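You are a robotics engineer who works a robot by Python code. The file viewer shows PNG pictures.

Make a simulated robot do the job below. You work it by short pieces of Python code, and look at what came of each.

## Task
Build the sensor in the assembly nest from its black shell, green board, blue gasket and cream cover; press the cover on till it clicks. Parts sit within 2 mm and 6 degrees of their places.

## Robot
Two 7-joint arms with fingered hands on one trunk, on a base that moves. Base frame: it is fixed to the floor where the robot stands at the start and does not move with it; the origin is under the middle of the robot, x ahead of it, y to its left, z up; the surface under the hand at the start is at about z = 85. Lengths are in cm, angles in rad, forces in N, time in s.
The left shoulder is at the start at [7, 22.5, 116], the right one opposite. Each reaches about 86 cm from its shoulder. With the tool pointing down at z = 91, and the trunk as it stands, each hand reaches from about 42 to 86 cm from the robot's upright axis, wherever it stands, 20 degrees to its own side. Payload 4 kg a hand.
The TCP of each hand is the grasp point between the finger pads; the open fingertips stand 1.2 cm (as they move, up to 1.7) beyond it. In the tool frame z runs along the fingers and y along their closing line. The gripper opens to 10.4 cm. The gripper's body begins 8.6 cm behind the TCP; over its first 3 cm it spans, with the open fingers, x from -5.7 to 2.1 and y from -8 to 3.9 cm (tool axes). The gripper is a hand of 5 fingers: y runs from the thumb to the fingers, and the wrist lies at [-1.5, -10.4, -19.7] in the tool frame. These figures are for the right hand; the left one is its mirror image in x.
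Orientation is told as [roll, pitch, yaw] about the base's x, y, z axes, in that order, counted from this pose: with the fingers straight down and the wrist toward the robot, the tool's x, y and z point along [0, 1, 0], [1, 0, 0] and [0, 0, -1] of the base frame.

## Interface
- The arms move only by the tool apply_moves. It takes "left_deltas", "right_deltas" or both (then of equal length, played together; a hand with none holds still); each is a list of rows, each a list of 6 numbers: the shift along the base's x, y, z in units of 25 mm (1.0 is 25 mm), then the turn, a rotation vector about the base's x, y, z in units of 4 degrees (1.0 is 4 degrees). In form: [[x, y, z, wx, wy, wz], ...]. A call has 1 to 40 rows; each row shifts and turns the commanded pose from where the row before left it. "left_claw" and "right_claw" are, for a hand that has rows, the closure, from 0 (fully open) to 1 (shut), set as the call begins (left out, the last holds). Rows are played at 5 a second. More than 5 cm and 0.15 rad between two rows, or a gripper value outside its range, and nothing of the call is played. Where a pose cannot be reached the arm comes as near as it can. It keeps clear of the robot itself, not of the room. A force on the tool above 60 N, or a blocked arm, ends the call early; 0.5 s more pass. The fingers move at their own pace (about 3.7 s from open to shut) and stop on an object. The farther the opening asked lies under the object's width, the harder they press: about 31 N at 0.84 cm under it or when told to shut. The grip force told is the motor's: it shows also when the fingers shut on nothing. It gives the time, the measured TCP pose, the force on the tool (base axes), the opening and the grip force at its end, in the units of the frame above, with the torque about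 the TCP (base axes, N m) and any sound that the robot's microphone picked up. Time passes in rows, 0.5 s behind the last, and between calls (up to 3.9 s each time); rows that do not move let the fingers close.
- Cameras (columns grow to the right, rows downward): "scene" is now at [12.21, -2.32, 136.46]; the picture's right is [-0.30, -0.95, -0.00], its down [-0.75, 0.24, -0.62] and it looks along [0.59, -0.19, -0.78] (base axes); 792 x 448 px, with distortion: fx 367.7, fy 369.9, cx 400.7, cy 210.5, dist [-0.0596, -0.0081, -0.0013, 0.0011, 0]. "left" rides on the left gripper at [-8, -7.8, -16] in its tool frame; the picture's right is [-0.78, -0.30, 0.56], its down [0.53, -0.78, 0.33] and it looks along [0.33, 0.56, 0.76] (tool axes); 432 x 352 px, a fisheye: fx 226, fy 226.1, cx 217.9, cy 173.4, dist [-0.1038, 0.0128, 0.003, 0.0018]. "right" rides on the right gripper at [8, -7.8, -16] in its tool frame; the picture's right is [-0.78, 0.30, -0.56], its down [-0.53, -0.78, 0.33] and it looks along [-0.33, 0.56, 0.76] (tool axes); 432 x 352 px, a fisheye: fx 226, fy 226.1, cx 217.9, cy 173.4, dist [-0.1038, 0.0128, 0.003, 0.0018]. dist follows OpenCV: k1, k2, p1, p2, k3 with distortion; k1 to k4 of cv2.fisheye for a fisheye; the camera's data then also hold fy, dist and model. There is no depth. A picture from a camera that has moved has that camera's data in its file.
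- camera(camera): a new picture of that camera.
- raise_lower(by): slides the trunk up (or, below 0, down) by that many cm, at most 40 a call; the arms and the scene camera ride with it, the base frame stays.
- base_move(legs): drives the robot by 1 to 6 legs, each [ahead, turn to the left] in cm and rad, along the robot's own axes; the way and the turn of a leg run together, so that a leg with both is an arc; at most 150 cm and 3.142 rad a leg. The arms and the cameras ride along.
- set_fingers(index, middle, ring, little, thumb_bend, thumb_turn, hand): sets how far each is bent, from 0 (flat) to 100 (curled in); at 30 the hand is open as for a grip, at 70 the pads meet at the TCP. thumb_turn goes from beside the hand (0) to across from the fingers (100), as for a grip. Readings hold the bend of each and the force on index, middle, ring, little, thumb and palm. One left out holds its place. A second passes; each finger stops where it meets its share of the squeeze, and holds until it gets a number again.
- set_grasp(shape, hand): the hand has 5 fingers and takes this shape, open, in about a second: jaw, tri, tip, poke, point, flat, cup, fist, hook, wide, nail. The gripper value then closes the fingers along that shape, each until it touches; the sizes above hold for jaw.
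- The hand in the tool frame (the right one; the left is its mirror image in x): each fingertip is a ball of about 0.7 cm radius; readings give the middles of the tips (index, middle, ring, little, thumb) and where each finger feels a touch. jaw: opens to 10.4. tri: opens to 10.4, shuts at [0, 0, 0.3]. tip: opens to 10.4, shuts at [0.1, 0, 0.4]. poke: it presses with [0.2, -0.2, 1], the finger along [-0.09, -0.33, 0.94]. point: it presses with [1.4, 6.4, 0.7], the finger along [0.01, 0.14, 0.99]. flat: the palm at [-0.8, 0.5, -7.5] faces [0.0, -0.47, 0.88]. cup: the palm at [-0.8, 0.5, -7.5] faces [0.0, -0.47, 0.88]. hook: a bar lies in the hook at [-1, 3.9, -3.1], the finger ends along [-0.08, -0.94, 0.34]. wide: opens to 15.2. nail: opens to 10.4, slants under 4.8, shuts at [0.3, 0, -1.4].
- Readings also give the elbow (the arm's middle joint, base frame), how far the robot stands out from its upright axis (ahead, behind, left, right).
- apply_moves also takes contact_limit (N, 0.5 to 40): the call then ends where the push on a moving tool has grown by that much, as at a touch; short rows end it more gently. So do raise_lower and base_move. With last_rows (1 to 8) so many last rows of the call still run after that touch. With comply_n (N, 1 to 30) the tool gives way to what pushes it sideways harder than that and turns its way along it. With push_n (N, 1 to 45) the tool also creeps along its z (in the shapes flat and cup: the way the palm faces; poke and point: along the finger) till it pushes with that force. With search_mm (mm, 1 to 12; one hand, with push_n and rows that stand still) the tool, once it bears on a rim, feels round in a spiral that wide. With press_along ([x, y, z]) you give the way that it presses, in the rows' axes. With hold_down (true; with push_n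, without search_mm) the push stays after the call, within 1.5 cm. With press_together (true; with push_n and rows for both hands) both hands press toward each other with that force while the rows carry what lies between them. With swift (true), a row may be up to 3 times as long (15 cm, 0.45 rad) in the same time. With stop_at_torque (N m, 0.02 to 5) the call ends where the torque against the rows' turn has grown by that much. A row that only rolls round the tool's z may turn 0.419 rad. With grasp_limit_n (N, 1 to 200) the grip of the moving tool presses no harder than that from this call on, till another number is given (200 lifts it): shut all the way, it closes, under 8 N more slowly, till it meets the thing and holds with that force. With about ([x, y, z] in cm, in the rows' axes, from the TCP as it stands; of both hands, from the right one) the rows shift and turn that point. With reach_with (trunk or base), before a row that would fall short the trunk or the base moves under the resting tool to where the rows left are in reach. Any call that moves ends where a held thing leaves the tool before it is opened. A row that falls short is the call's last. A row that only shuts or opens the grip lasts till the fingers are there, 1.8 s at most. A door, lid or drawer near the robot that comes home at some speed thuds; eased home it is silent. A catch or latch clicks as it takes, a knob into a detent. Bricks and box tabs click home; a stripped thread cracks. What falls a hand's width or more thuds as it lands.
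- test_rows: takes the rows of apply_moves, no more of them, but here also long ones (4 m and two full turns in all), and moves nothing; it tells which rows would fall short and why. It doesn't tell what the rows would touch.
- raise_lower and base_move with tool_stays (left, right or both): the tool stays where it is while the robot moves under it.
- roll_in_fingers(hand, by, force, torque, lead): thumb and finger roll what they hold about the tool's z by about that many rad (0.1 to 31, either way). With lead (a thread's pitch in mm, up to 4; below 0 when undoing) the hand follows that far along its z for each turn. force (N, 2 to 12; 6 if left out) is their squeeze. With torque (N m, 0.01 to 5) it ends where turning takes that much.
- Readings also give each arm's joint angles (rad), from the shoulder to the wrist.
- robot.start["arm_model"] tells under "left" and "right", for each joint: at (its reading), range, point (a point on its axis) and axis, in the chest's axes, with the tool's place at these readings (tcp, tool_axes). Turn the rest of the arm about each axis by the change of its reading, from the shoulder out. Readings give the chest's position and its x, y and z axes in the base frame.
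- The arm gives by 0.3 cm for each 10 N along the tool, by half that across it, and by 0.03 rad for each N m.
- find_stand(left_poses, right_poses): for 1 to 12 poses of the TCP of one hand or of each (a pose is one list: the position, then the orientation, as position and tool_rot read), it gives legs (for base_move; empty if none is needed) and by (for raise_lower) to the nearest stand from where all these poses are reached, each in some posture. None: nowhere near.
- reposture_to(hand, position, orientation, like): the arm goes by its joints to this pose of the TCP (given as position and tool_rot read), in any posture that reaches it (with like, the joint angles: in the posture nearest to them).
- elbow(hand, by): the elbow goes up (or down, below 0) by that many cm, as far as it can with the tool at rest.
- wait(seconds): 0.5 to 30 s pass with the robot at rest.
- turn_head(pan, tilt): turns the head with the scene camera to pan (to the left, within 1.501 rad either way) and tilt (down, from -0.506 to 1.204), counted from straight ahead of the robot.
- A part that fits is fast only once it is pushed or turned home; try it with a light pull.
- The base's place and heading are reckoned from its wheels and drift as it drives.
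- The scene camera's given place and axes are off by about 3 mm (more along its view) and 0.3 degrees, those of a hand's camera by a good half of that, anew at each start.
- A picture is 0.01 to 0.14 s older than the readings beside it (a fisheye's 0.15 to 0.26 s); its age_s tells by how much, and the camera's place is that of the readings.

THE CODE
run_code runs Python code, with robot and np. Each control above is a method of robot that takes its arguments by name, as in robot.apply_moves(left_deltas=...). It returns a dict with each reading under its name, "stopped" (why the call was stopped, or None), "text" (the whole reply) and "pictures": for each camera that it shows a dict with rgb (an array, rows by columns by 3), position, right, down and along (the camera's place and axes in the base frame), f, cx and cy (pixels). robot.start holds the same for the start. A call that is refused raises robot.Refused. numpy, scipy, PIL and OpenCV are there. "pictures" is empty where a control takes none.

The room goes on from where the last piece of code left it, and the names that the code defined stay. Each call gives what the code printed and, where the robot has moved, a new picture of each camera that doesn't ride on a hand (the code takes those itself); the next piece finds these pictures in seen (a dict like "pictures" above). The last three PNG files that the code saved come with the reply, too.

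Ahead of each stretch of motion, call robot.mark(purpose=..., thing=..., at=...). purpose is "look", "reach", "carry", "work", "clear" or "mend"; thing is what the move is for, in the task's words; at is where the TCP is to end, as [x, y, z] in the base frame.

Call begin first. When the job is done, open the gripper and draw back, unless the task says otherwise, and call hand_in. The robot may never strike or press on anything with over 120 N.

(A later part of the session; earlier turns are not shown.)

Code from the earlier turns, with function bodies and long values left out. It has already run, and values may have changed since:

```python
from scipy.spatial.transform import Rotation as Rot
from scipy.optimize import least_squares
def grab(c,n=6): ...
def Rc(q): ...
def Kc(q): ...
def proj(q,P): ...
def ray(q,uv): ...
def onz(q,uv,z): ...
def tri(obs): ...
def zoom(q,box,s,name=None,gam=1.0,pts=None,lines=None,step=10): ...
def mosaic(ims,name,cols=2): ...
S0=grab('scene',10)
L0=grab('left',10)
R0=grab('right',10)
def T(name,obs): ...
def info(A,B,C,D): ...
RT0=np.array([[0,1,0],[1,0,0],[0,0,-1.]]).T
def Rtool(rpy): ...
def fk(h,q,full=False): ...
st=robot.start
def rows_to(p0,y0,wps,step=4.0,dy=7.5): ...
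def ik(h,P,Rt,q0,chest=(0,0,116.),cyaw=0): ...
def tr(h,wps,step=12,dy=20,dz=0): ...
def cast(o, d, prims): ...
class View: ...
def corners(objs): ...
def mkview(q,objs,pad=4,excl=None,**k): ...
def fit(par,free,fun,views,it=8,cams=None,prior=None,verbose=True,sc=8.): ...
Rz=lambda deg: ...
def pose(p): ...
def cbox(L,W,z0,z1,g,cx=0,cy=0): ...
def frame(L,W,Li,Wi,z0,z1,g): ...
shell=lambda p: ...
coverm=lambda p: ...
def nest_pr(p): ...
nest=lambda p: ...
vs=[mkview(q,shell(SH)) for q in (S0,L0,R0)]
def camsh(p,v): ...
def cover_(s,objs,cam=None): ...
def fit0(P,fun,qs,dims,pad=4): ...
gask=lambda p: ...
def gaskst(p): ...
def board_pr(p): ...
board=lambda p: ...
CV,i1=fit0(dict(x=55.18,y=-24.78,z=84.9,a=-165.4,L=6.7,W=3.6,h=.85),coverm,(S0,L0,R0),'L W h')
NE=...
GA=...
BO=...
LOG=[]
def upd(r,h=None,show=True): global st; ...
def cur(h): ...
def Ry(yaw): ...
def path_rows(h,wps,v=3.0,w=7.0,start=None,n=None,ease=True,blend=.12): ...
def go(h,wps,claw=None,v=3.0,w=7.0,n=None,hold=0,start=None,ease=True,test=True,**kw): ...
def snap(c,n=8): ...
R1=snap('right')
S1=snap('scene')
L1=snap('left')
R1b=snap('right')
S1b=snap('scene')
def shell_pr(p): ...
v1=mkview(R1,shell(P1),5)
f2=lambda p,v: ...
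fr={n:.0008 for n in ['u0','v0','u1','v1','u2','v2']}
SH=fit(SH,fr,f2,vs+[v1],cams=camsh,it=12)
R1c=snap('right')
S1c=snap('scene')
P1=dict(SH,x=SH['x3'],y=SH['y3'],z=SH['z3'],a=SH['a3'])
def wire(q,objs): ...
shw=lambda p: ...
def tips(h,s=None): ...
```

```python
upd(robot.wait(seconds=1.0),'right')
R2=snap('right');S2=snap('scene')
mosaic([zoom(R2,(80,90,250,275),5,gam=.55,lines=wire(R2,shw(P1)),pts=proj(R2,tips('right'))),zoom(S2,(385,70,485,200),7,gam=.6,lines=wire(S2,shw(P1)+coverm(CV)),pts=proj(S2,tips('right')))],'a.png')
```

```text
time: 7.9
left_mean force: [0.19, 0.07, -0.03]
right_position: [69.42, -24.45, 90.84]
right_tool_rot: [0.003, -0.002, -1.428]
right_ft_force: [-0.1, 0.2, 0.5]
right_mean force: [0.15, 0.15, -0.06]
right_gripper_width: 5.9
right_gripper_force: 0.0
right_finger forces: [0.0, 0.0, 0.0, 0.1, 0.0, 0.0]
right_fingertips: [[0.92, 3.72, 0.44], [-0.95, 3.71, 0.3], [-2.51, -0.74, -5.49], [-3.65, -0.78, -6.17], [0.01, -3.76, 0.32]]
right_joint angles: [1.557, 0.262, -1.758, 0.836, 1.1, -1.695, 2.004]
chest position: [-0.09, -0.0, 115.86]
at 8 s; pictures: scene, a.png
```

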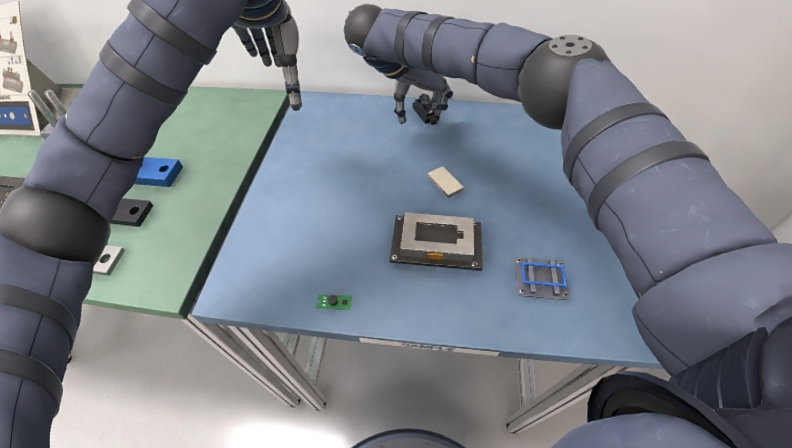

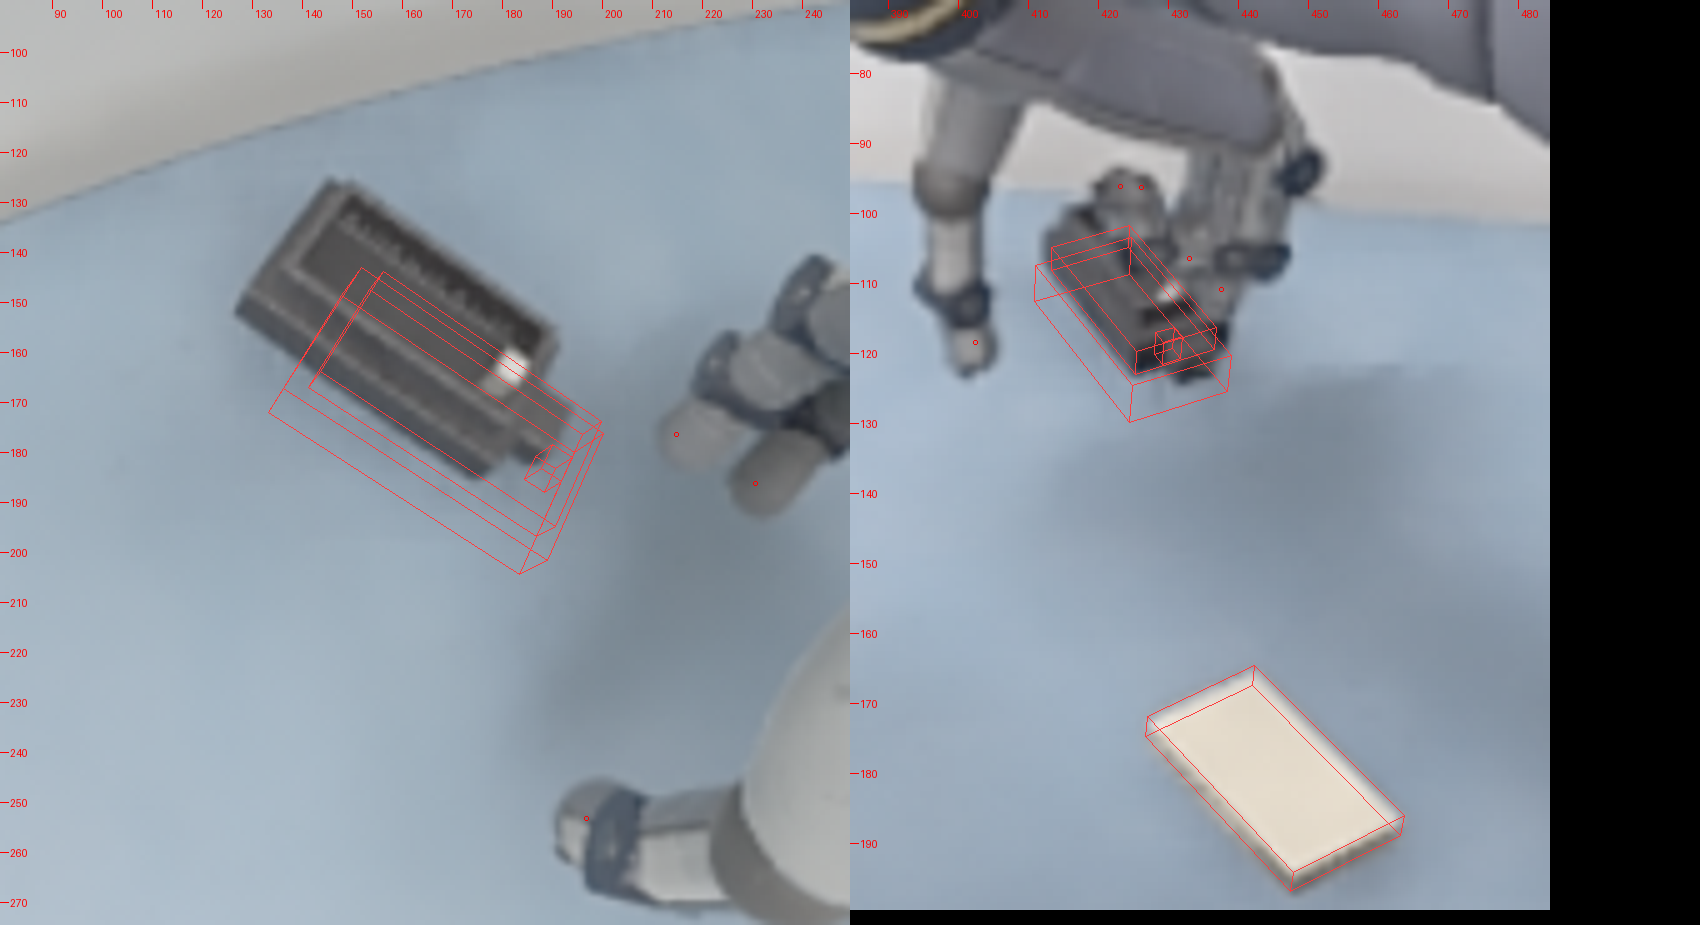

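```python
for q in (R0,R1,R2,L0,L1):
    h=q['cam'];Rt=Rtool(q['st'][h+'_tool_rot']);print(h,Rt.T@(q['position']-q['st'][h+'_position']),np.degrees(Rot.from_matrix(Rt.T@Rc(q)).as_rotvec()))
OBS=[];OBJ={}
def refpts(L,W,z): return np.array([[a*L/2,b*W/2,z] for a in(1,-1) for b in(1,-1)]+[[0,0,z]])
def observe(name,q,P,fun,ref,excl=None,pad=4,sd=.3,cam=None,add=True):
    P={k:v for k,v in P.items()};P.setdefault('rx',0);P.setdefault('ry',0)
    qq=cam or q
    v=mkview(qq,fun(P),pad+2,excl);s=np.linalg.norm(q['position']-pose(P)[0])/q['f']*.35
    P=fit(P,dict(x=s,y=s,a=.5),fun,[v],verbose=False)
    v=mkview(qq,fun(P),pad,excl)
    d=pose(P)[0]-qq['position'];d/=np.linalg.norm(d);P['dd']=0
    f2=lambda p:dict(p,x=p['x']+d[0]*p['dd'],y=p['y']+d[1]*p['dd'],z=p['z']+d[2]*p['dd'])
    P=fit(P,dict(x=s,y=s,a=.5,dd=s*6),lambda p:fun(f2(p)),[v],verbose=False,prior=dict(dd=(0,.1)))
    print(name,q['cam'],{k:round(float(P[k]),2) for k in 'x y z a dd'.split()})
    P0,R0_=pose(f2(P));uv=proj(qq,P0+ref@R0_.T)
    if add:
        OBS.append(dict(name=name,q=q,ref=ref,uv=uv,sd=sd));OBJ.setdefault(name,np.array([P['x'],P['y'],P['z'],P['a'],0.]))
    return v.show(fun(f2(P)),size=260)
ims=[]
rs=refpts(6,3,1.7);rc=refpts(6.6,3.6,.78);rn=refpts(9,5.5,0);rg=refpts(6.6,3.6,.25);rb=refpts(5.2,2.2,.2)
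for q in (S0,L0,R0):
    ims+=[observe('shell0',q,SH,shell,rs),observe('cover',q,CV,coverm,rc),observe('nest',q,NE,nest,rn if q is not L0 else rn[2:])]
for q in (S0,R0): ims+=[observe('gask',q,GA,gaskst,rg)]
for q in (S0,L0): ims+=[observe('board',q,BO,board,rb)]
P2=dict(SH,x=76.2,y=-29.1,a=-172.4)
pp=onz(R2,[(182,163)],87.0)[0];P2.update(x=pp[0]+2.41*.991,y=pp[1]+2.41*.132)
ims=[observe('shell1',R2,P2,shell,rs),observe('cover',R2,dict(CV,x=54.8),coverm,rc,excl=[[(235,275),(252,272),(270,263),(280,250),(235,250)]]),
 observe('nest',R2,dict(NE,x=42.8),nest,rn[[0,4]],excl=[[(305,280),(318,298),(319,318),(328,333),(360,340),(360,270)]],sd=.5),
 observe('shell1',S2,P2,shell,rs,excl=[[(419,90),(419,103),(423,109),(431,110),(434,115),(450,115),(450,90)]],sd=.5)]
mosaic(ims,'a.png')
CAM={c:np.zeros(6) for c in('scene','left','right')}
def corr(q,e=None,n=None):
    e=CAM[q['cam']] if e is None else e;R=Rc(q);R2_=R@Rot.from_rotvec(e[3:]).as_matrix();p=q['position']+R@e[:3]
    if n is not None: p=p+n[:3];R2_=Rot.from_rotvec(n[3:]).as_matrix()@R2_
    return {**q,'position':p,'right':R2_[:,0],'down':R2_[:,1],'along':R2_[:,2]}
TIPOBS=[];ZT=[85.,1.];ONT=['shell0','shell1','cover','board']
def bundle(verbose=True):
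    names=list(OBJ);cs=list(CAM);qs=list({id(o['q']):0 for o in OBS})
    def un(x):
        return {c:x[6*i:6*i+6] for i,c in enumerate(cs)},{n:x[18+5*i:23+5*i] for i,n in enumerate(names)},{k:x[18+5*len(names)+6*i:][:6] for i,k in enumerate(qs)},x[-1]
    def f(x,det=False):
        C,O,N,zt=un(x);r=[]
        for o in OBS:
            p=O[o['name']];e=proj(corr(o['q'],C[o['q']['cam']],N[id(o['q'])]),p[:3]+(o['ref']*(1+p[4]))@Rz(p[3]).T)-o['uv']
            if det: print(o['name'],o['q']['cam'],e.mean(0),round(e.std(),2))
            r.append(e.ravel()/o['sd']/1.5)
        for q,P,uv,sd in TIPOBS:
            e=proj(corr(q,C[q['cam']]),P)-uv;r.append(e.ravel()/sd)
            if det: print('tip',q['cam'],e.ravel())
        for c in cs: r.append(C[c]/(np.array([.25,.25,.4,.004,.004,.004])*(1 if c=='scene' else .6)))
        for n in names:
            r.append([O[n][4]/.015])
            if n in ONT: r.append([(O[n][2]-zt)/.07])
        for k in qs: r.append(N[k]/np.array([.025]*3+[.0007]*3))
        r.append([(zt-ZT[0])/ZT[1]])
        return np.concatenate(r)
    x0=np.r_[np.concatenate([CAM[c] for c in cs]),np.concatenate([OBJ[n] for n in names]),np.zeros(6*len(qs)),84.9]
    s=least_squares(f,x0,x_scale='jac',loss='soft_l1',f_scale=2);C,O,N,zt=un(s.x);sd=un(np.sqrt(np.diag(np.linalg.inv(s.jac.T@s.jac))))
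    CAM.update(C);OBJ.update(O)
    if verbose: f(s.x,True)
    for c in cs: print(c,C[c][:3],np.degrees(C[c][3:]),'sd',sd[0][c][:3])
    for n in names: print(n,O[n],'sd',sd[1][n][:4])
    print('table',round(zt,2),round(sd[3],2),'cost',round(s.cost,1))
bundle()
q=corr(R2);zoom(q,(180,160,250,275),10,'b.png',gam=.7,pts=proj(q,tips('right')))
```

```text
right [  8.03  -7.66 -15.79] [-38.78  38.65 143.64]
right [  8.    -7.81 -16.13] [-38.55  38.37 143.73]
right [  8.01  -7.82 -16.11] [-38.61  38.34 143.71]
left [ -7.91  -7.7  -16.07] [ -38.63  -38.56 -143.75]
left [ -7.89  -7.68 -16.06] [ -38.62  -38.54 -143.75]
shell0 scene {'x': 68.87, 'y': -24.35, 'z': 84.9, 'a': -172.16, 'dd': 0.26}
cover scene {'x': 54.97, 'y': -24.68, 'z': 84.9, 'a': -165.14, 'dd': 0.24}
nest scene {'x': 42.96, 'y': -18.07, 'z': 87.75, 'a': -113.56, 'dd': 0.1}
shell0 left {'x': 69.47, 'y': -24.65, 'z': 84.9, 'a': -172.31, 'dd': -0.15}
cover left {'x': 55.2, 'y': -24.93, 'z': 84.9, 'a': -165.36, 'dd': -0.18}
nest left {'x': 42.99, 'y': -18.13, 'z': 87.75, 'a': -114.06, 'dd': 0.0}
shell0 right {'x': 69.47, 'y': -24.43, 'z': 84.9, 'a': -171.55, 'dd': 0.03}
cover right {'x': 55.38, 'y': -24.72, 'z': 84.9, 'a': -165.43, 'dd': -0.02}
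nest right {'x': 43.25, 'y': -18.02, 'z': 87.75, 'a': -114.0, 'dd': -0.11}
gask scene {'x': 31.64, 'y': -31.65, 'z': 85.85, 'a': -113.91, 'dd': -0.18}
gask right {'x': 31.68, 'y': -31.6, 'z': 85.85, 'a': -113.94, 'dd': 0.08}
board scene {'x': 37.57, 'y': 0.2, 'z': 84.8, 'a': 70.27, 'dd': 0.0}
board left {'x': 37.65, 'y': 0.44, 'z': 84.8, 'a': 69.62, 'dd': 0.0}
shell1 right {'x': 76.11, 'y': -28.77, 'z': 84.9, 'a': -173.44, 'dd': -0.01}
cover right {'x': 54.64, 'y': -24.81, 'z': 84.9, 'a': -165.18, 'dd': -0.03}
nest right {'x': 42.43, 'y': -18.04, 'z': 87.75, 'a': -113.96, 'dd': -0.43}
shell1 scene {'x': 76.05, 'y': -28.45, 'z': 84.9, 'a': -173.49, 'dd': 0.0}
shell0 scene [-0.09 -0.04] 0.07
cover scene [0.03 0.01] 0.08
nest scene [ 0.02 -0.  ] 0.08
shell0 left [0.06 0.07] 0.07
cover left [-0.08 -0.01] 0.05
nest left [-0.1  -0.12] 0.13
shell0 right [0.11 0.03] 0.08
cover right [-0.05  0.06] 0.07
nest right [-0.09  0.03] 0.08
gask scene [0.06 0.06] 0.08
gask right [ 0.01 -0.09] 0.13
board scene [-0.05 -0.04] 0.06
board left [0.08 0.07] 0.1
shell1 right [-0.01  0.  ] 0.05
cover right [-0.01 -0.03] 0.08
nest right [ 0.13 -0.09] 0.11
shell1 scene [0.09 0.03] 0.11
scene [-0.08 -0.18 -0.36] [ 0.12 -0.04  0.18] sd [0.18 0.18 0.21]
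left [0.06 0.1  0.1 ] [-0.13 -0.02 -0.  ] sd [0.12 0.12 0.14]
right [-0.1  -0.08 -0.15] [ 0.   -0.03 -0.03] sd [0.11 0.1  0.14]
shell0 [  69.15  -24.34   85.23 -172.04   -0.  ] sd [0.1  0.09 0.17 0.55]
cover [  55.11  -24.62   85.28 -165.24   -0.01] sd [0.09 0.08 0.16 0.34]
nest [  43.07  -17.97   88.12 -113.81   -0.  ] sd [0.1  0.09 0.16 0.32]
gask [  31.64  -31.46   86.31 -114.02   -0.  ] sd [0.12 0.09 0.19 0.45]
board [37.72  0.36 85.2  69.95 -0.  ] sd [0.13 0.13 0.16 0.61]
shell1 [  76.29  -28.53   85.24 -173.41   -0.01] sd [0.07 0.08 0.17 0.47]
table 85.24 0.16 cost 6.9
at 8 s; pictures: a.png, b.png
```

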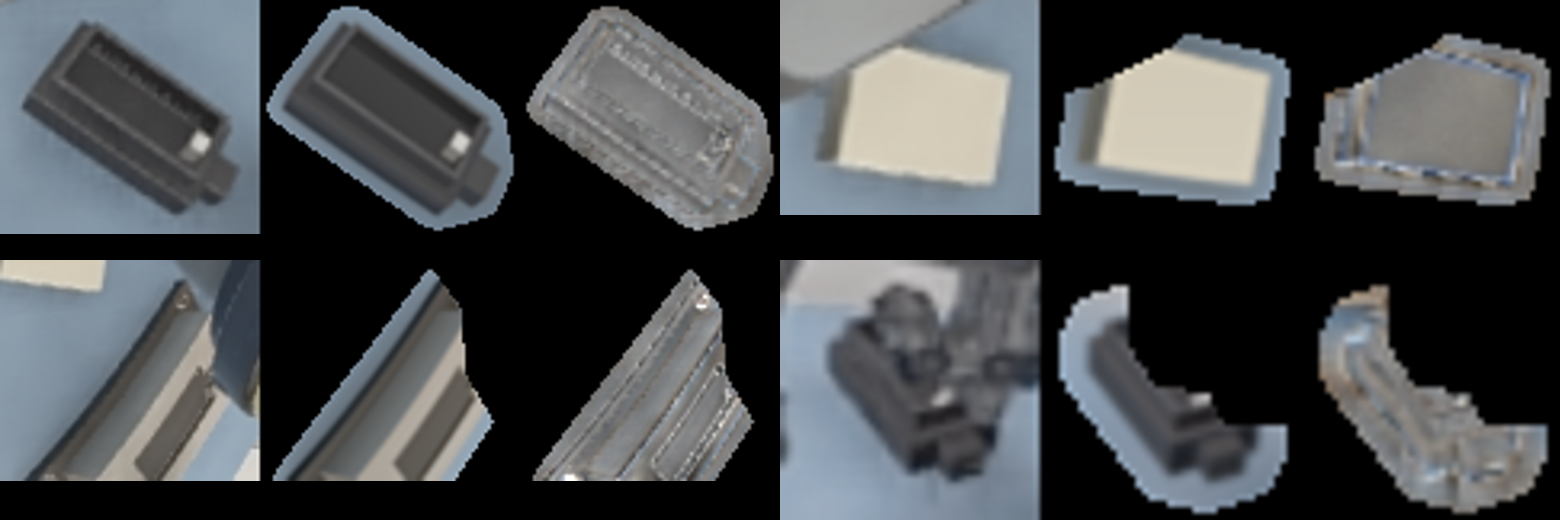

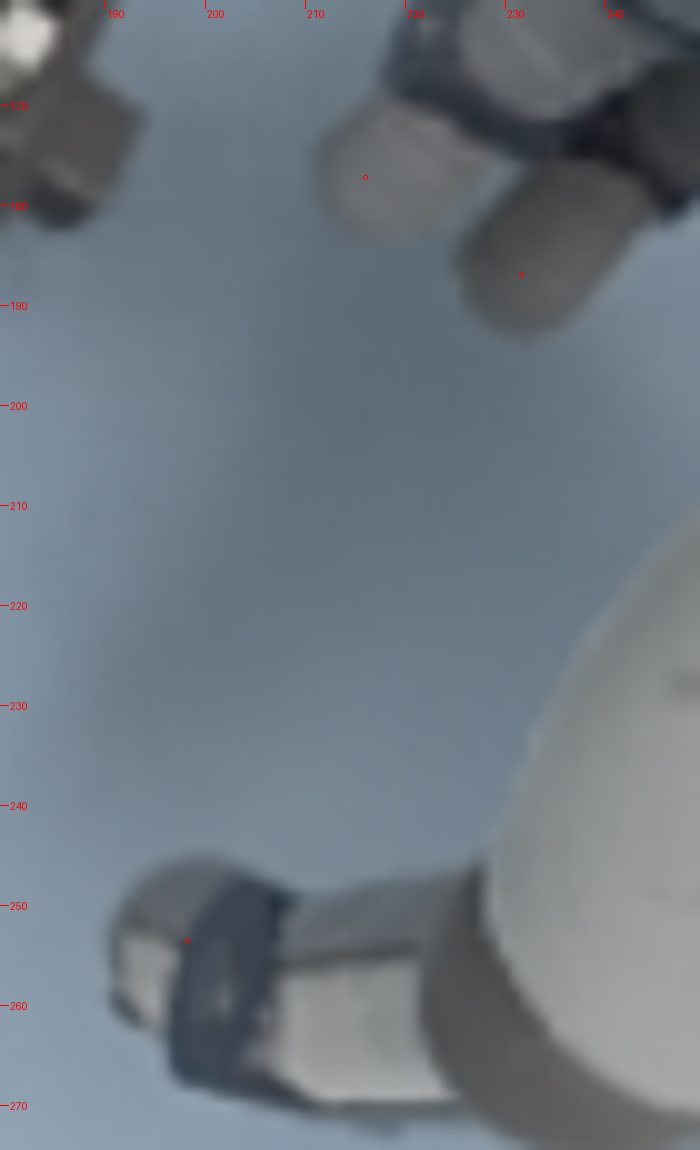

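```python
def Rty(yaw,ty=0,tx=0): return Ry(yaw)@Rot.from_euler('y',ty,degrees=True).as_matrix()@Rot.from_euler('x',tx,degrees=True).as_matrix()
for ty in (10,13,16):
    print(ty,robot.test_rows(right_deltas=path_rows('right',[((76.0,-28.55,89),Rty(-83.4,ty)),((76.0,-28.55,86.3),None)]))['text'][:100],ik('right',(76.0,-28.55,86.5),Rty(-83.4,ty),np.array(st['right_joint angles'])))
print(fk('right',st['right_joint angles'])[0]+st['chest position'],st['right_position'])
robot.mark(purpose='reach',thing='black shell',at=[76.0,-28.55,86.6])
r=go('right',[((76.0,-28.55,88.9),Rty(-83.4,13))],v=2.2,w=5)
if r:
    R3=snap('right');S3=snap('scene')
    def obj(name,P): p=OBJ[name];return dict(P,x=p[0],y=p[1],z=p[2],a=p[3])
    q=corr(R3);s=corr(S3)
    mosaic([zoom(q,(130,150,280,290),6,gam=.6,lines=wire(q,shw(obj('shell1',SH))),pts=proj(q,tips('right'))),zoom(s,(385,70,470,150),9,gam=.6,lines=wire(s,shw(obj('shell1',SH))),pts=proj(s,tips('right')))],'a.png')
```

```text
10 every row is in reach
right fingertips at the last pose, as now bent (base frame): [[77.3, -32.2, 86 (array([ 1.44,  0.08, -1.77,  0.29,  1.06, -1.34,  1.87]), np.float64(0.0010263023435370308))
13 every row is in reach
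right fingertips at the last pose, as now bent (base frame): [[77.3, -32.2, 86 (array([ 1.45,  0.18, -1.78,  0.51,  1.02, -1.35,  2.01]), np.float64(0.00023778200732779443))
16 every row is in reach
right fingertips at the last pose, as now bent (base frame): [[77.4, -32.2, 86 (array([ 1.46,  0.24, -1.78,  0.63,  0.98, -1.34,  2.11]), np.float64(8.769254962186226e-05))
[ 69.28 -24.52  90.98] [69.42, -24.45, 90.84]
time: 9.5
right_position: [76.01, -28.72, 89.03]
right_tool_rot: [0.223, 0.002, -1.462]
right_ft_force: [0.6, 0.5, -0.7]
right_gripper_width: 5.9
right_gripper_force: 0.0
right_finger forces: [0.0, 0.1, 0.0, 0.0, 0.0, 0.1]
right_fingertips: [[0.92, 3.72, 0.44], [-0.95, 3.71, 0.3], [-2.51, -0.74, -5.49], [-3.65, -0.78, -6.17], [0.01, -3.76, 0.32]]
right_joint angles: [1.489, 0.215, -1.737, 0.569, 0.997, -1.412, 2.004]
right joints allow a turn about the tool's z of: [0.0, -1.571]
chest position: [-0.09, -0.0, 115.86]
at 10 s; pictures: scene, a.png
```

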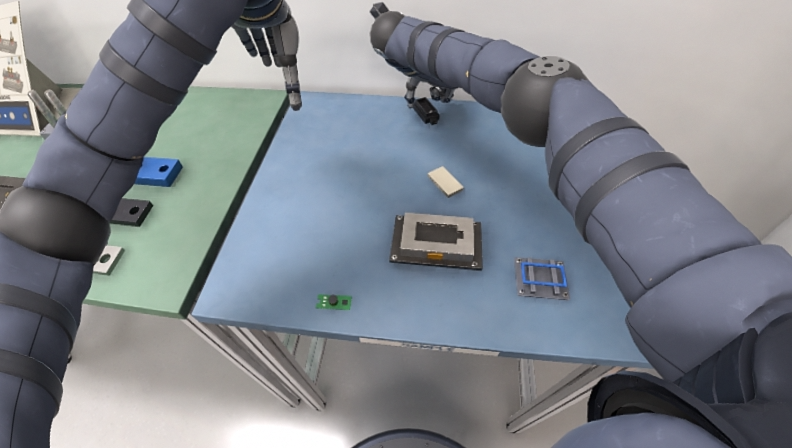

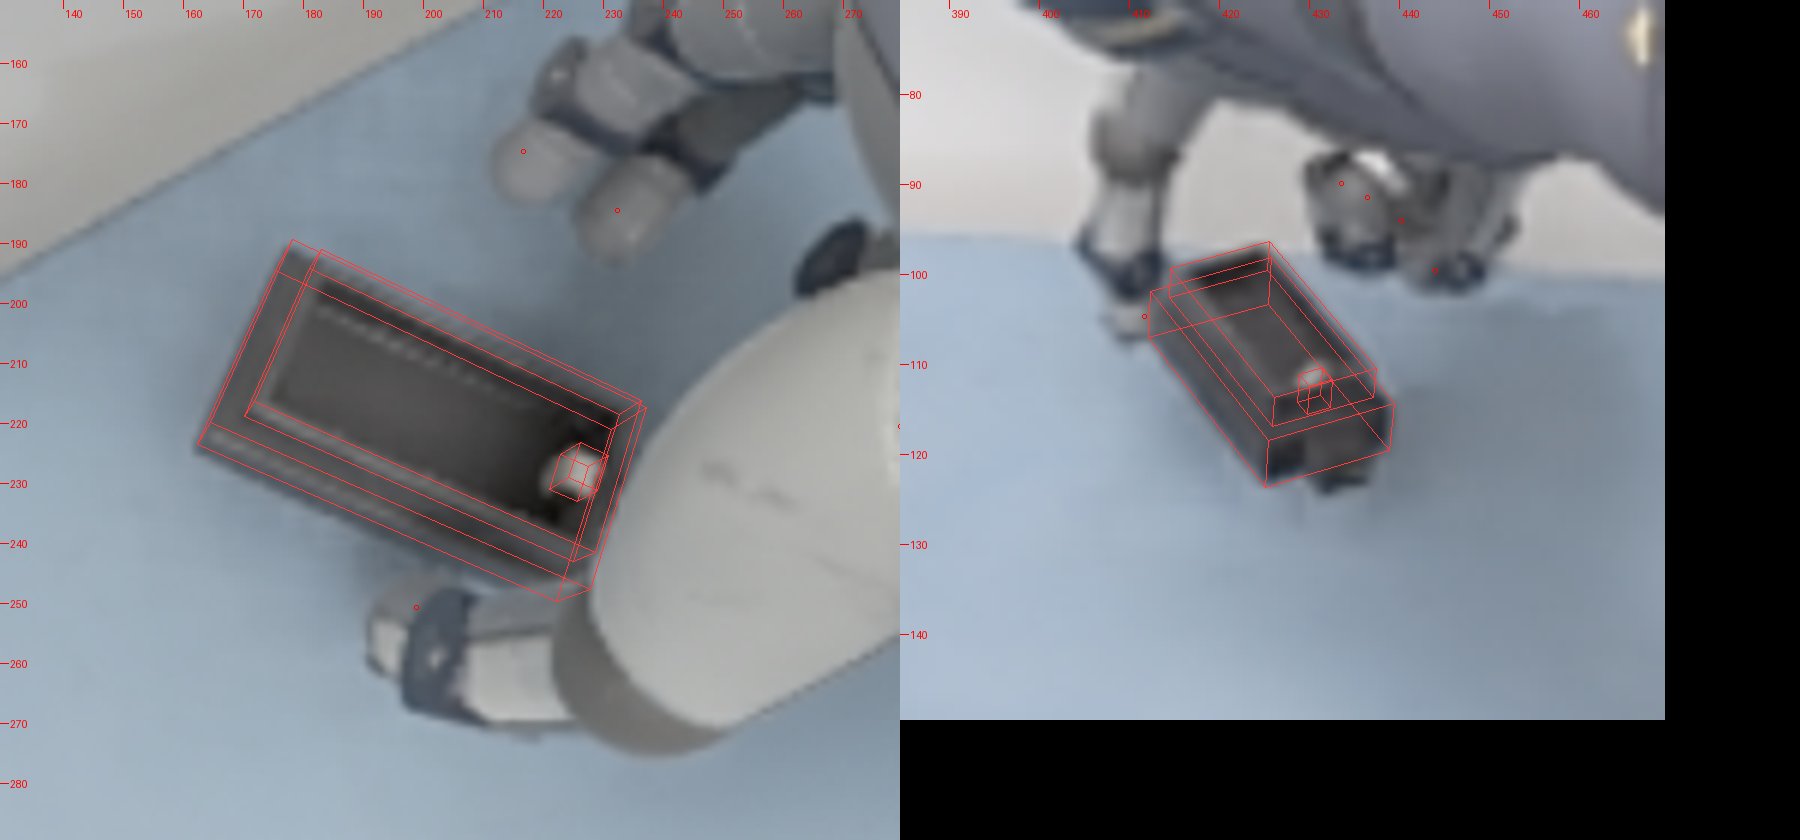

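```python
MOUNT={'right':(np.array([8,-7.8,-16.]),Rot.from_rotvec(np.radians([-38.65,38.5,143.7])).as_matrix()),'left':(np.array([-8,-7.8,-16.]),Rot.from_rotvec(np.radians([-38.65,-38.5,-143.7])).as_matrix())}
def tcpc(q):
    m,Rm=MOUNT[q['cam']];R=Rc(q)@Rm.T;return q['position']-R@m,R
def eul(R): return Rot.from_matrix(R@RT0.T).as_euler('xyz',degrees=True)
def cmp(q):
    h=q['cam'];s=q['st'];p,R=tcpc(q);pf,Rf=fk(h,s[h+'_joint angles'])
    print('cam',p,eul(R),'read',np.array(s[h+'_position']),np.degrees(s[h+'_tool_rot']),'fk',pf+[0,0,116],eul(Rf))
for q in (R0,R1,R2,R3,L0): cmp(q)
ims=[observe('shell1',R3,obj('shell1',SH),shell,rs,cam=corr(R3),excl=[[(236,213),(229,228),(225,245),(205,246),(198,243),(185,250),(185,290),(290,290),(290,190)]]),observe('shell1',S3,obj('shell1',SH),shell,rs,cam=corr(S3),excl=[[(400,90),(414,90),(414,100),(411,103),(411,108),(400,108)],[(428,85),(428,97),(436,103),(450,103),(450,85)]])]
bundle(False)
p,R=tcpc(R3);print(p+np.array(st['right_fingertips'])@R.T); print(proj(corr(R3),p+np.array(st['right_fingertips'])@R.T))
```

```text
cam [ 40.69 -43.93 107.54] [-0.01 -0.02  0.06] read [ 40.52 -43.95 107.73] [0.06 0.11 0.06] fk [ 40.51 -43.98 107.74] [-0.11 -0.01  0.06]
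cam [ 69.42 -24.38  90.92] [  0.16   0.   -81.8 ] read [ 69.41 -24.43  90.81] [  0.11  -0.11 -81.82] fk [ 69.33 -24.47  91.  ] [  0.05  -0.12 -81.81]
cam [ 69.42 -24.4   90.94] [  0.16   0.01 -81.81] read [ 69.42 -24.45  90.84] [  0.17  -0.11 -81.82] fk [ 69.37 -24.52  91.12] [  0.23  -0.18 -81.84]
cam [ 75.92 -28.45  89.03] [ 12.75   0.17 -83.59] read [ 76.01 -28.72  89.03] [ 12.78   0.11 -83.77] fk [ 75.92 -28.63  89.22] [ 12.94   0.11 -83.72]
cam [ 61.13  -1.41 108.18] [0.02 0.07 0.04] read [ 61.03  -1.49 108.11] [0.06 0.11 0.  ] fk [ 61.01  -1.38 108.23] [ 0.04 -0.    0.05]
shell1 right {'x': 76.33, 'y': -28.38, 'z': 85.24, 'a': -173.51, 'dd': 0.1}
shell1 scene {'x': 76.32, 'y': -28.5, 'z': 85.24, 'a': -173.08, 'dd': 0.0}
scene [-0.06 -0.23 -0.36] [ 0.13 -0.06  0.15] sd [0.17 0.18 0.19]
left [0.05 0.07 0.07] [-0.13 -0.03 -0.02] sd [0.12 0.11 0.13]
right [-0.06 -0.14 -0.17] [ 0.01 -0.03 -0.09] sd [0.11 0.1  0.12]
shell0 [  69.16  -24.34   85.31 -172.01   -0.01] sd [0.1  0.08 0.16 0.55]
cover [  55.13  -24.63   85.34 -165.2    -0.01] sd [0.08 0.08 0.15 0.34]
nest [  43.1   -17.99   88.19 -113.77   -0.  ] sd [0.1  0.09 0.15 0.32]
gask [  31.68  -31.48   86.37 -113.98   -0.  ] sd [0.11 0.09 0.19 0.45]
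board [37.73  0.33 85.27 69.98 -0.  ] sd [0.12 0.13 0.16 0.61]
shell1 [  76.31  -28.47   85.33 -173.37   -0.01] sd [0.07 0.08 0.16 0.31]
table 85.31 0.16 cost 10.5
[[ 77.32 -32.03  88.79]
 [ 75.48 -32.23  88.51]
 [ 72.2  -28.13  93.83]
 [ 70.94 -28.24  94.24]
 [ 75.58 -24.7   88.73]]
[[215.89 177.93]
 [231.59 187.67]
 [278.81 224.87]
 [294.71 229.66]
 [198.11 254.52]]
at 10 s; pictures: none, as the robot has not moved
```

```python
def cur(h):
    q=robot.camera(camera=h)['pictures'][h];q['cam']=h;return tcpc(q)
def grip(h,claw,n=1,**kw): return upd(robot.apply_moves(**{h+'_deltas':[[0]*6]*n,h+'_claw':claw},**kw),h)
r=go('right',[((76.08,-28.5,86.75),Rty(-83.4,12.5))],claw=0.52,v=1.0,contact_limit=6)
if r and not r['stopped']:
    grip('right',1.0,grasp_limit_n=9)
R4=snap('right');S4=snap('scene');cmp(R4)
def tipsc(q): p,R=tcpc(q);return p+np.array(q['st'][q['cam']+'_fingertips'])@R.T
q=corr(R4);s=corr(S4)
mosaic([zoom(q,(130,150,280,290),6,gam=.6,lines=wire(q,shw(obj('shell1',SH))),pts=proj(q,tipsc(R4))),zoom(s,(385,70,470,150),9,gam=.6,pts=proj(s,tipsc(R4)))],'a.png');print(tipsc(R4))
```

```text
time: 11.0
right_position: [76.16, -28.81, 86.69]
right_tool_rot: [0.223, 0.0, -1.462]
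right_ft_force: [0.4, -0.1, 0.1]
right_gripper_width: 4.93
right_gripper_force: 0.1
right_finger forces: [0.0, 0.0, 0.0, 0.0, 0.0, 0.1]
right_fingertips: [[0.95, 3.19, 0.46], [-0.89, 3.17, 0.42], [-2.51, -0.74, -5.49], [-3.72, -0.8, -6.06], [0.0, -3.18, 0.26]]
right_joint angles: [1.443, 0.169, -1.73, 0.471, 0.983, -1.36, 1.984]
right joints allow a turn about the tool's z of: [0.0, -1.571]
chest position: [-0.1, -0.0, 115.86]
time: 12.5
left_mean force: [-0.05, -0.04, -0.09]
right_position: [76.16, -28.81, 86.69]
right_tool_rot: [0.223, 0.0, -1.462]
right_ft_force: [-0.1, 0.1, 0.1]
right_mean force: [-0.09, 0.06, 0.13]
right_gripper_width: 3.07
right_gripper_force: 9.2
right_finger forces: [4.1, 4.3, 0.0, 0.0, 8.3, 0.0]
right_fingertips: [[0.91, 2.19, 0.37], [-0.85, 2.32, 0.4], [-2.57, -0.66, -5.84], [-3.63, -0.68, -6.5], [0.03, -2.34, 0.28]]
right_touch: [[0.8, 1.68, 0.54], [-0.77, 1.75, 0.39], -, -, [0.08, -1.95, 0.3]]
right_joint angles: [1.443, 0.169, -1.73, 0.471, 0.983, -1.36, 1.983]
right joints allow a turn about the tool's z of: [0.0, -1.571]
chest position: [-0.1, -0.0, 115.86]
cam [ 76.28 -28.52  86.61] [ 12.89  -0.03 -83.58] read [ 76.16 -28.81  86.69] [ 12.78   0.   -83.77] fk [ 76.18 -28.65  86.85] [ 12.89   0.05 -83.68]
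[[ 77.49 -30.59  86.46]
 [ 75.81 -30.91  86.03]
 [ 72.42 -28.29  91.73]
 [ 71.25 -28.4   92.14]
 [ 76.11 -26.19  86.34]]
at 13 s; pictures: scene, a.png
```

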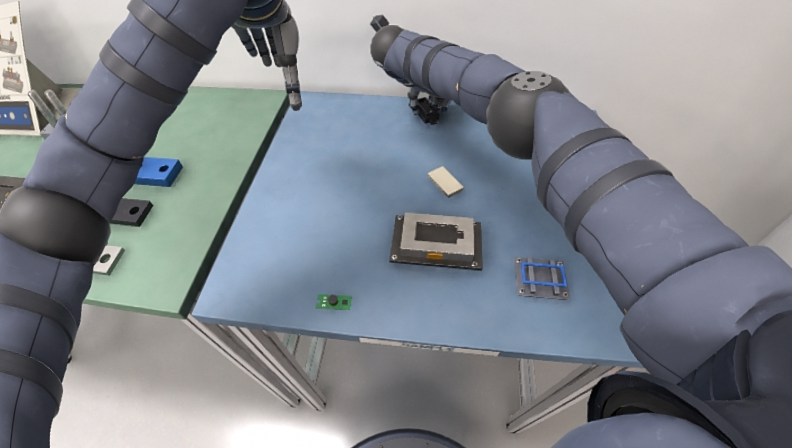

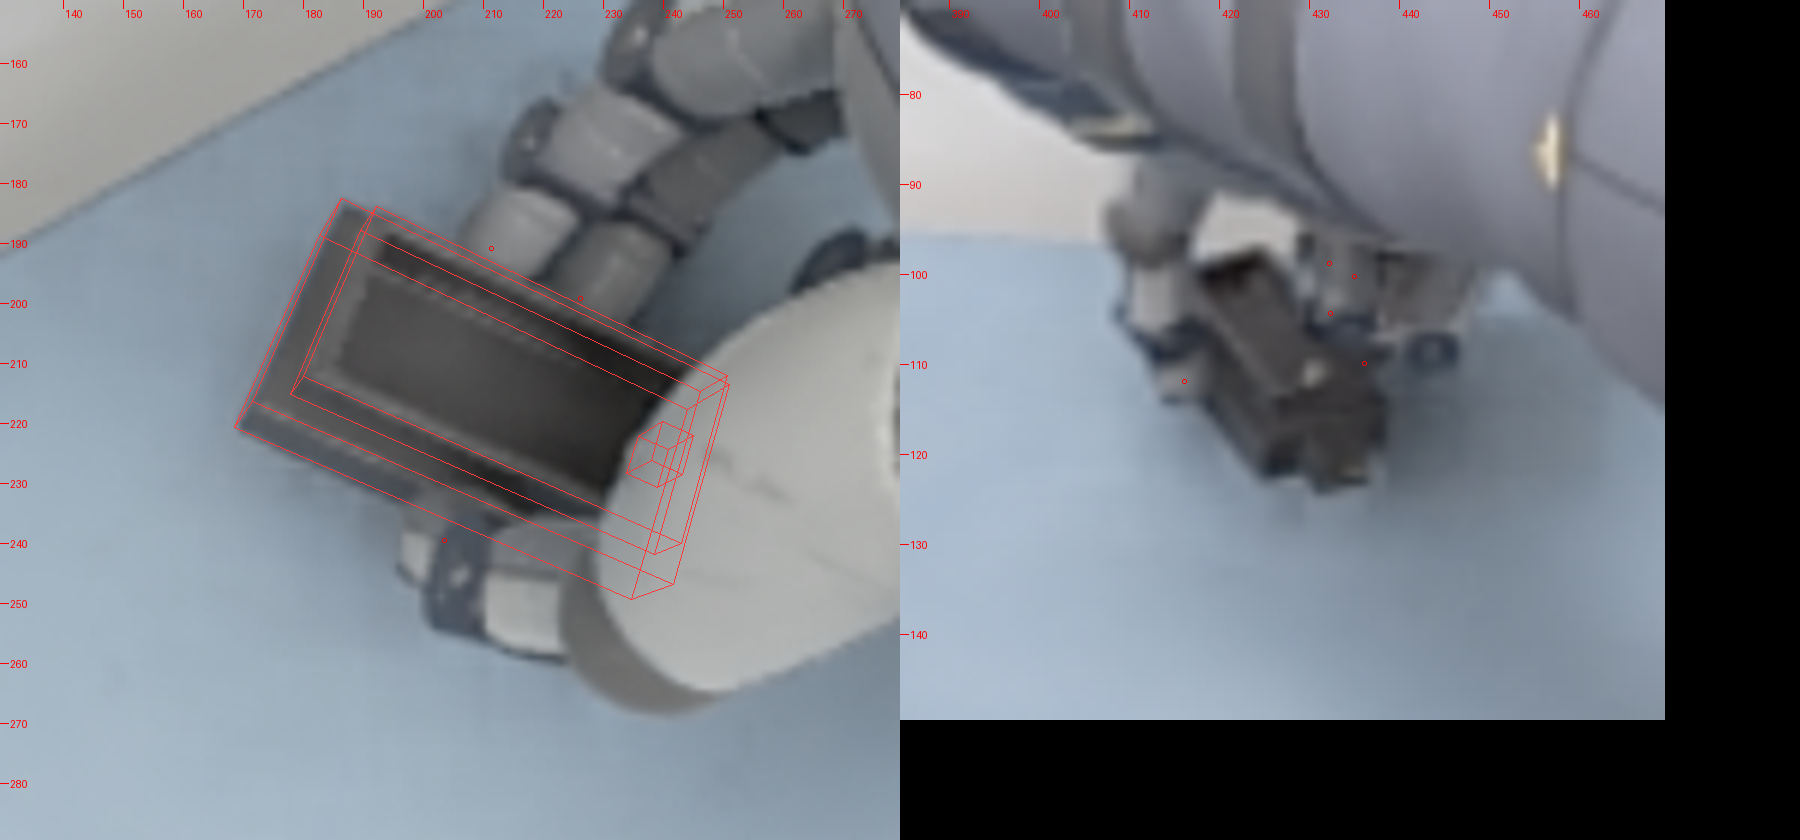

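```python
EX4=[[(252,204),(240,213),(231,224),(227,235),(212,235),(206,231),(199,231),(190,238),(190,290),(300,290),(300,190)],[(204,189),(241,206),(250,190),(215,170)]]
def fitpose(P,fun,qs,ex,free='x y a',prior=None,pad=4,it=8):
    P=dict(P);P.setdefault('rx',0);P.setdefault('ry',0)
    for k in range(2):
        vs=[mkview(q,fun(P),pad+2-2*k,e) for q,e in zip(qs,ex)]
        P=fit(P,{n:(.5 if n=='a' else 1. if n in('rx','ry') else .035) for n in free.split()},fun,vs,prior=prior,verbose=k==1,it=it)
    return P,[v.show(fun(P),size=260,gam=.6) for v in vs]
P4,im=fitpose(obj('shell1',SH),shell,[corr(R4)],[EX4])
def inhand(q,P):
    p,R=tcpc(q);o,Ro=pose(P);return R.T@(o-p),R.T@Ro
def toolfor(G,o,Ro): R=Ro@G[1].T;return np.array(o)-R@G[0],R
def held(q,G,P):
    p,R=tcpc(q);o=p+R@G[0];e=Rot.from_matrix(R@G[1]).as_euler('xyz',degrees=True);return dict(P,x=o[0],y=o[1],z=o[2],rx=e[0],ry=e[1],a=e[2])
G=inhand(R4,P4);print(G[0])
N=OBJ['nest'].copy()
pt,Rt=toolfor(G,N[:3]+[0,0,.9],Rz(N[3]));print(pt,eul(Rt))
robot.mark(purpose='carry',thing='black shell',at=list(map(float,pt-[0,0,1.1])))
r=go('right',[((75.6,-28.4,90),None),((62,-24.5,93.5),Rty(-58,12.9)),(pt+[2.5,-.8,2.6],Rt),(pt,Rt)],v=2.6,w=6)
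if r:
    R5=snap('right');S5=snap('scene');L5=snap('left');cmp(R5)
    P5=held(R5,G,SH)
    pk=lambda p:[(*pose(p),[cbox(p['Li'],p['Wi'],-.001,0,0),cbox(p['L'],p['W'],-.001,0,0,p['cx'])])]
    def look(q,objs,half,s,gam=.7,c=None,lines=True):
        q=corr(q);u,v=proj(q,objs[0][0] if c is None else c)[0].astype(int)
        return zoom(q,(u-half,v-half,u+half,v+half),s,gam=gam,lines=wire(q,objs) if lines else None)
    ob=shw(P5)+pk(obj('nest',NE))
    mosaic([look(R5,ob,100,4),look(S5,ob,50,8),look(L5,ob,50,8)],'a.png')
```

```text
rms 4.75 it 0 {'x': 76.3, 'y': -28.467, 'a': -173.323}
[-0.26 -0.05  1.25]
[ 43.13 -18.03  90.36] [ 12.89  -0.03 -24.03]
time: 16.3
right_position: [43.0, -18.23, 90.53]
right_tool_rot: [0.219, 0.003, -0.415]
right_ft_force: [-0.3, 1.0, -0.8]
right_gripper_width: 3.12
right_gripper_force: 9.0
right_finger forces: [3.7, 4.2, 0.0, 0.0, 8.1, 0.1]
right_fingertips: [[0.91, 2.19, 0.37], [-0.79, 2.17, 0.35], [-2.52, -0.57, -6.53], [-3.67, -0.54, -6.99], [0.03, -2.34, 0.28]]
right_touch: [[0.74, 1.76, 0.58], [-0.79, 1.69, 0.37], -, -, [0.07, -1.94, 0.35]]
right_joint angles: [1.637, 0.997, -1.93, 2.463, 0.672, -1.431, 2.1]
right joints allow a turn about the tool's z of: [1.047, -1.047]
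chest position: [-0.03, 0.01, 116.05]
cam [ 43.13 -18.16  90.5 ] [ 12.62   0.15 -23.74] read [ 43.   -18.23  90.53] [ 12.55   0.17 -23.78] fk [ 42.91 -18.24  90.57] [ 12.57   0.09 -23.87]
at 16 s; pictures: scene, a.png
```

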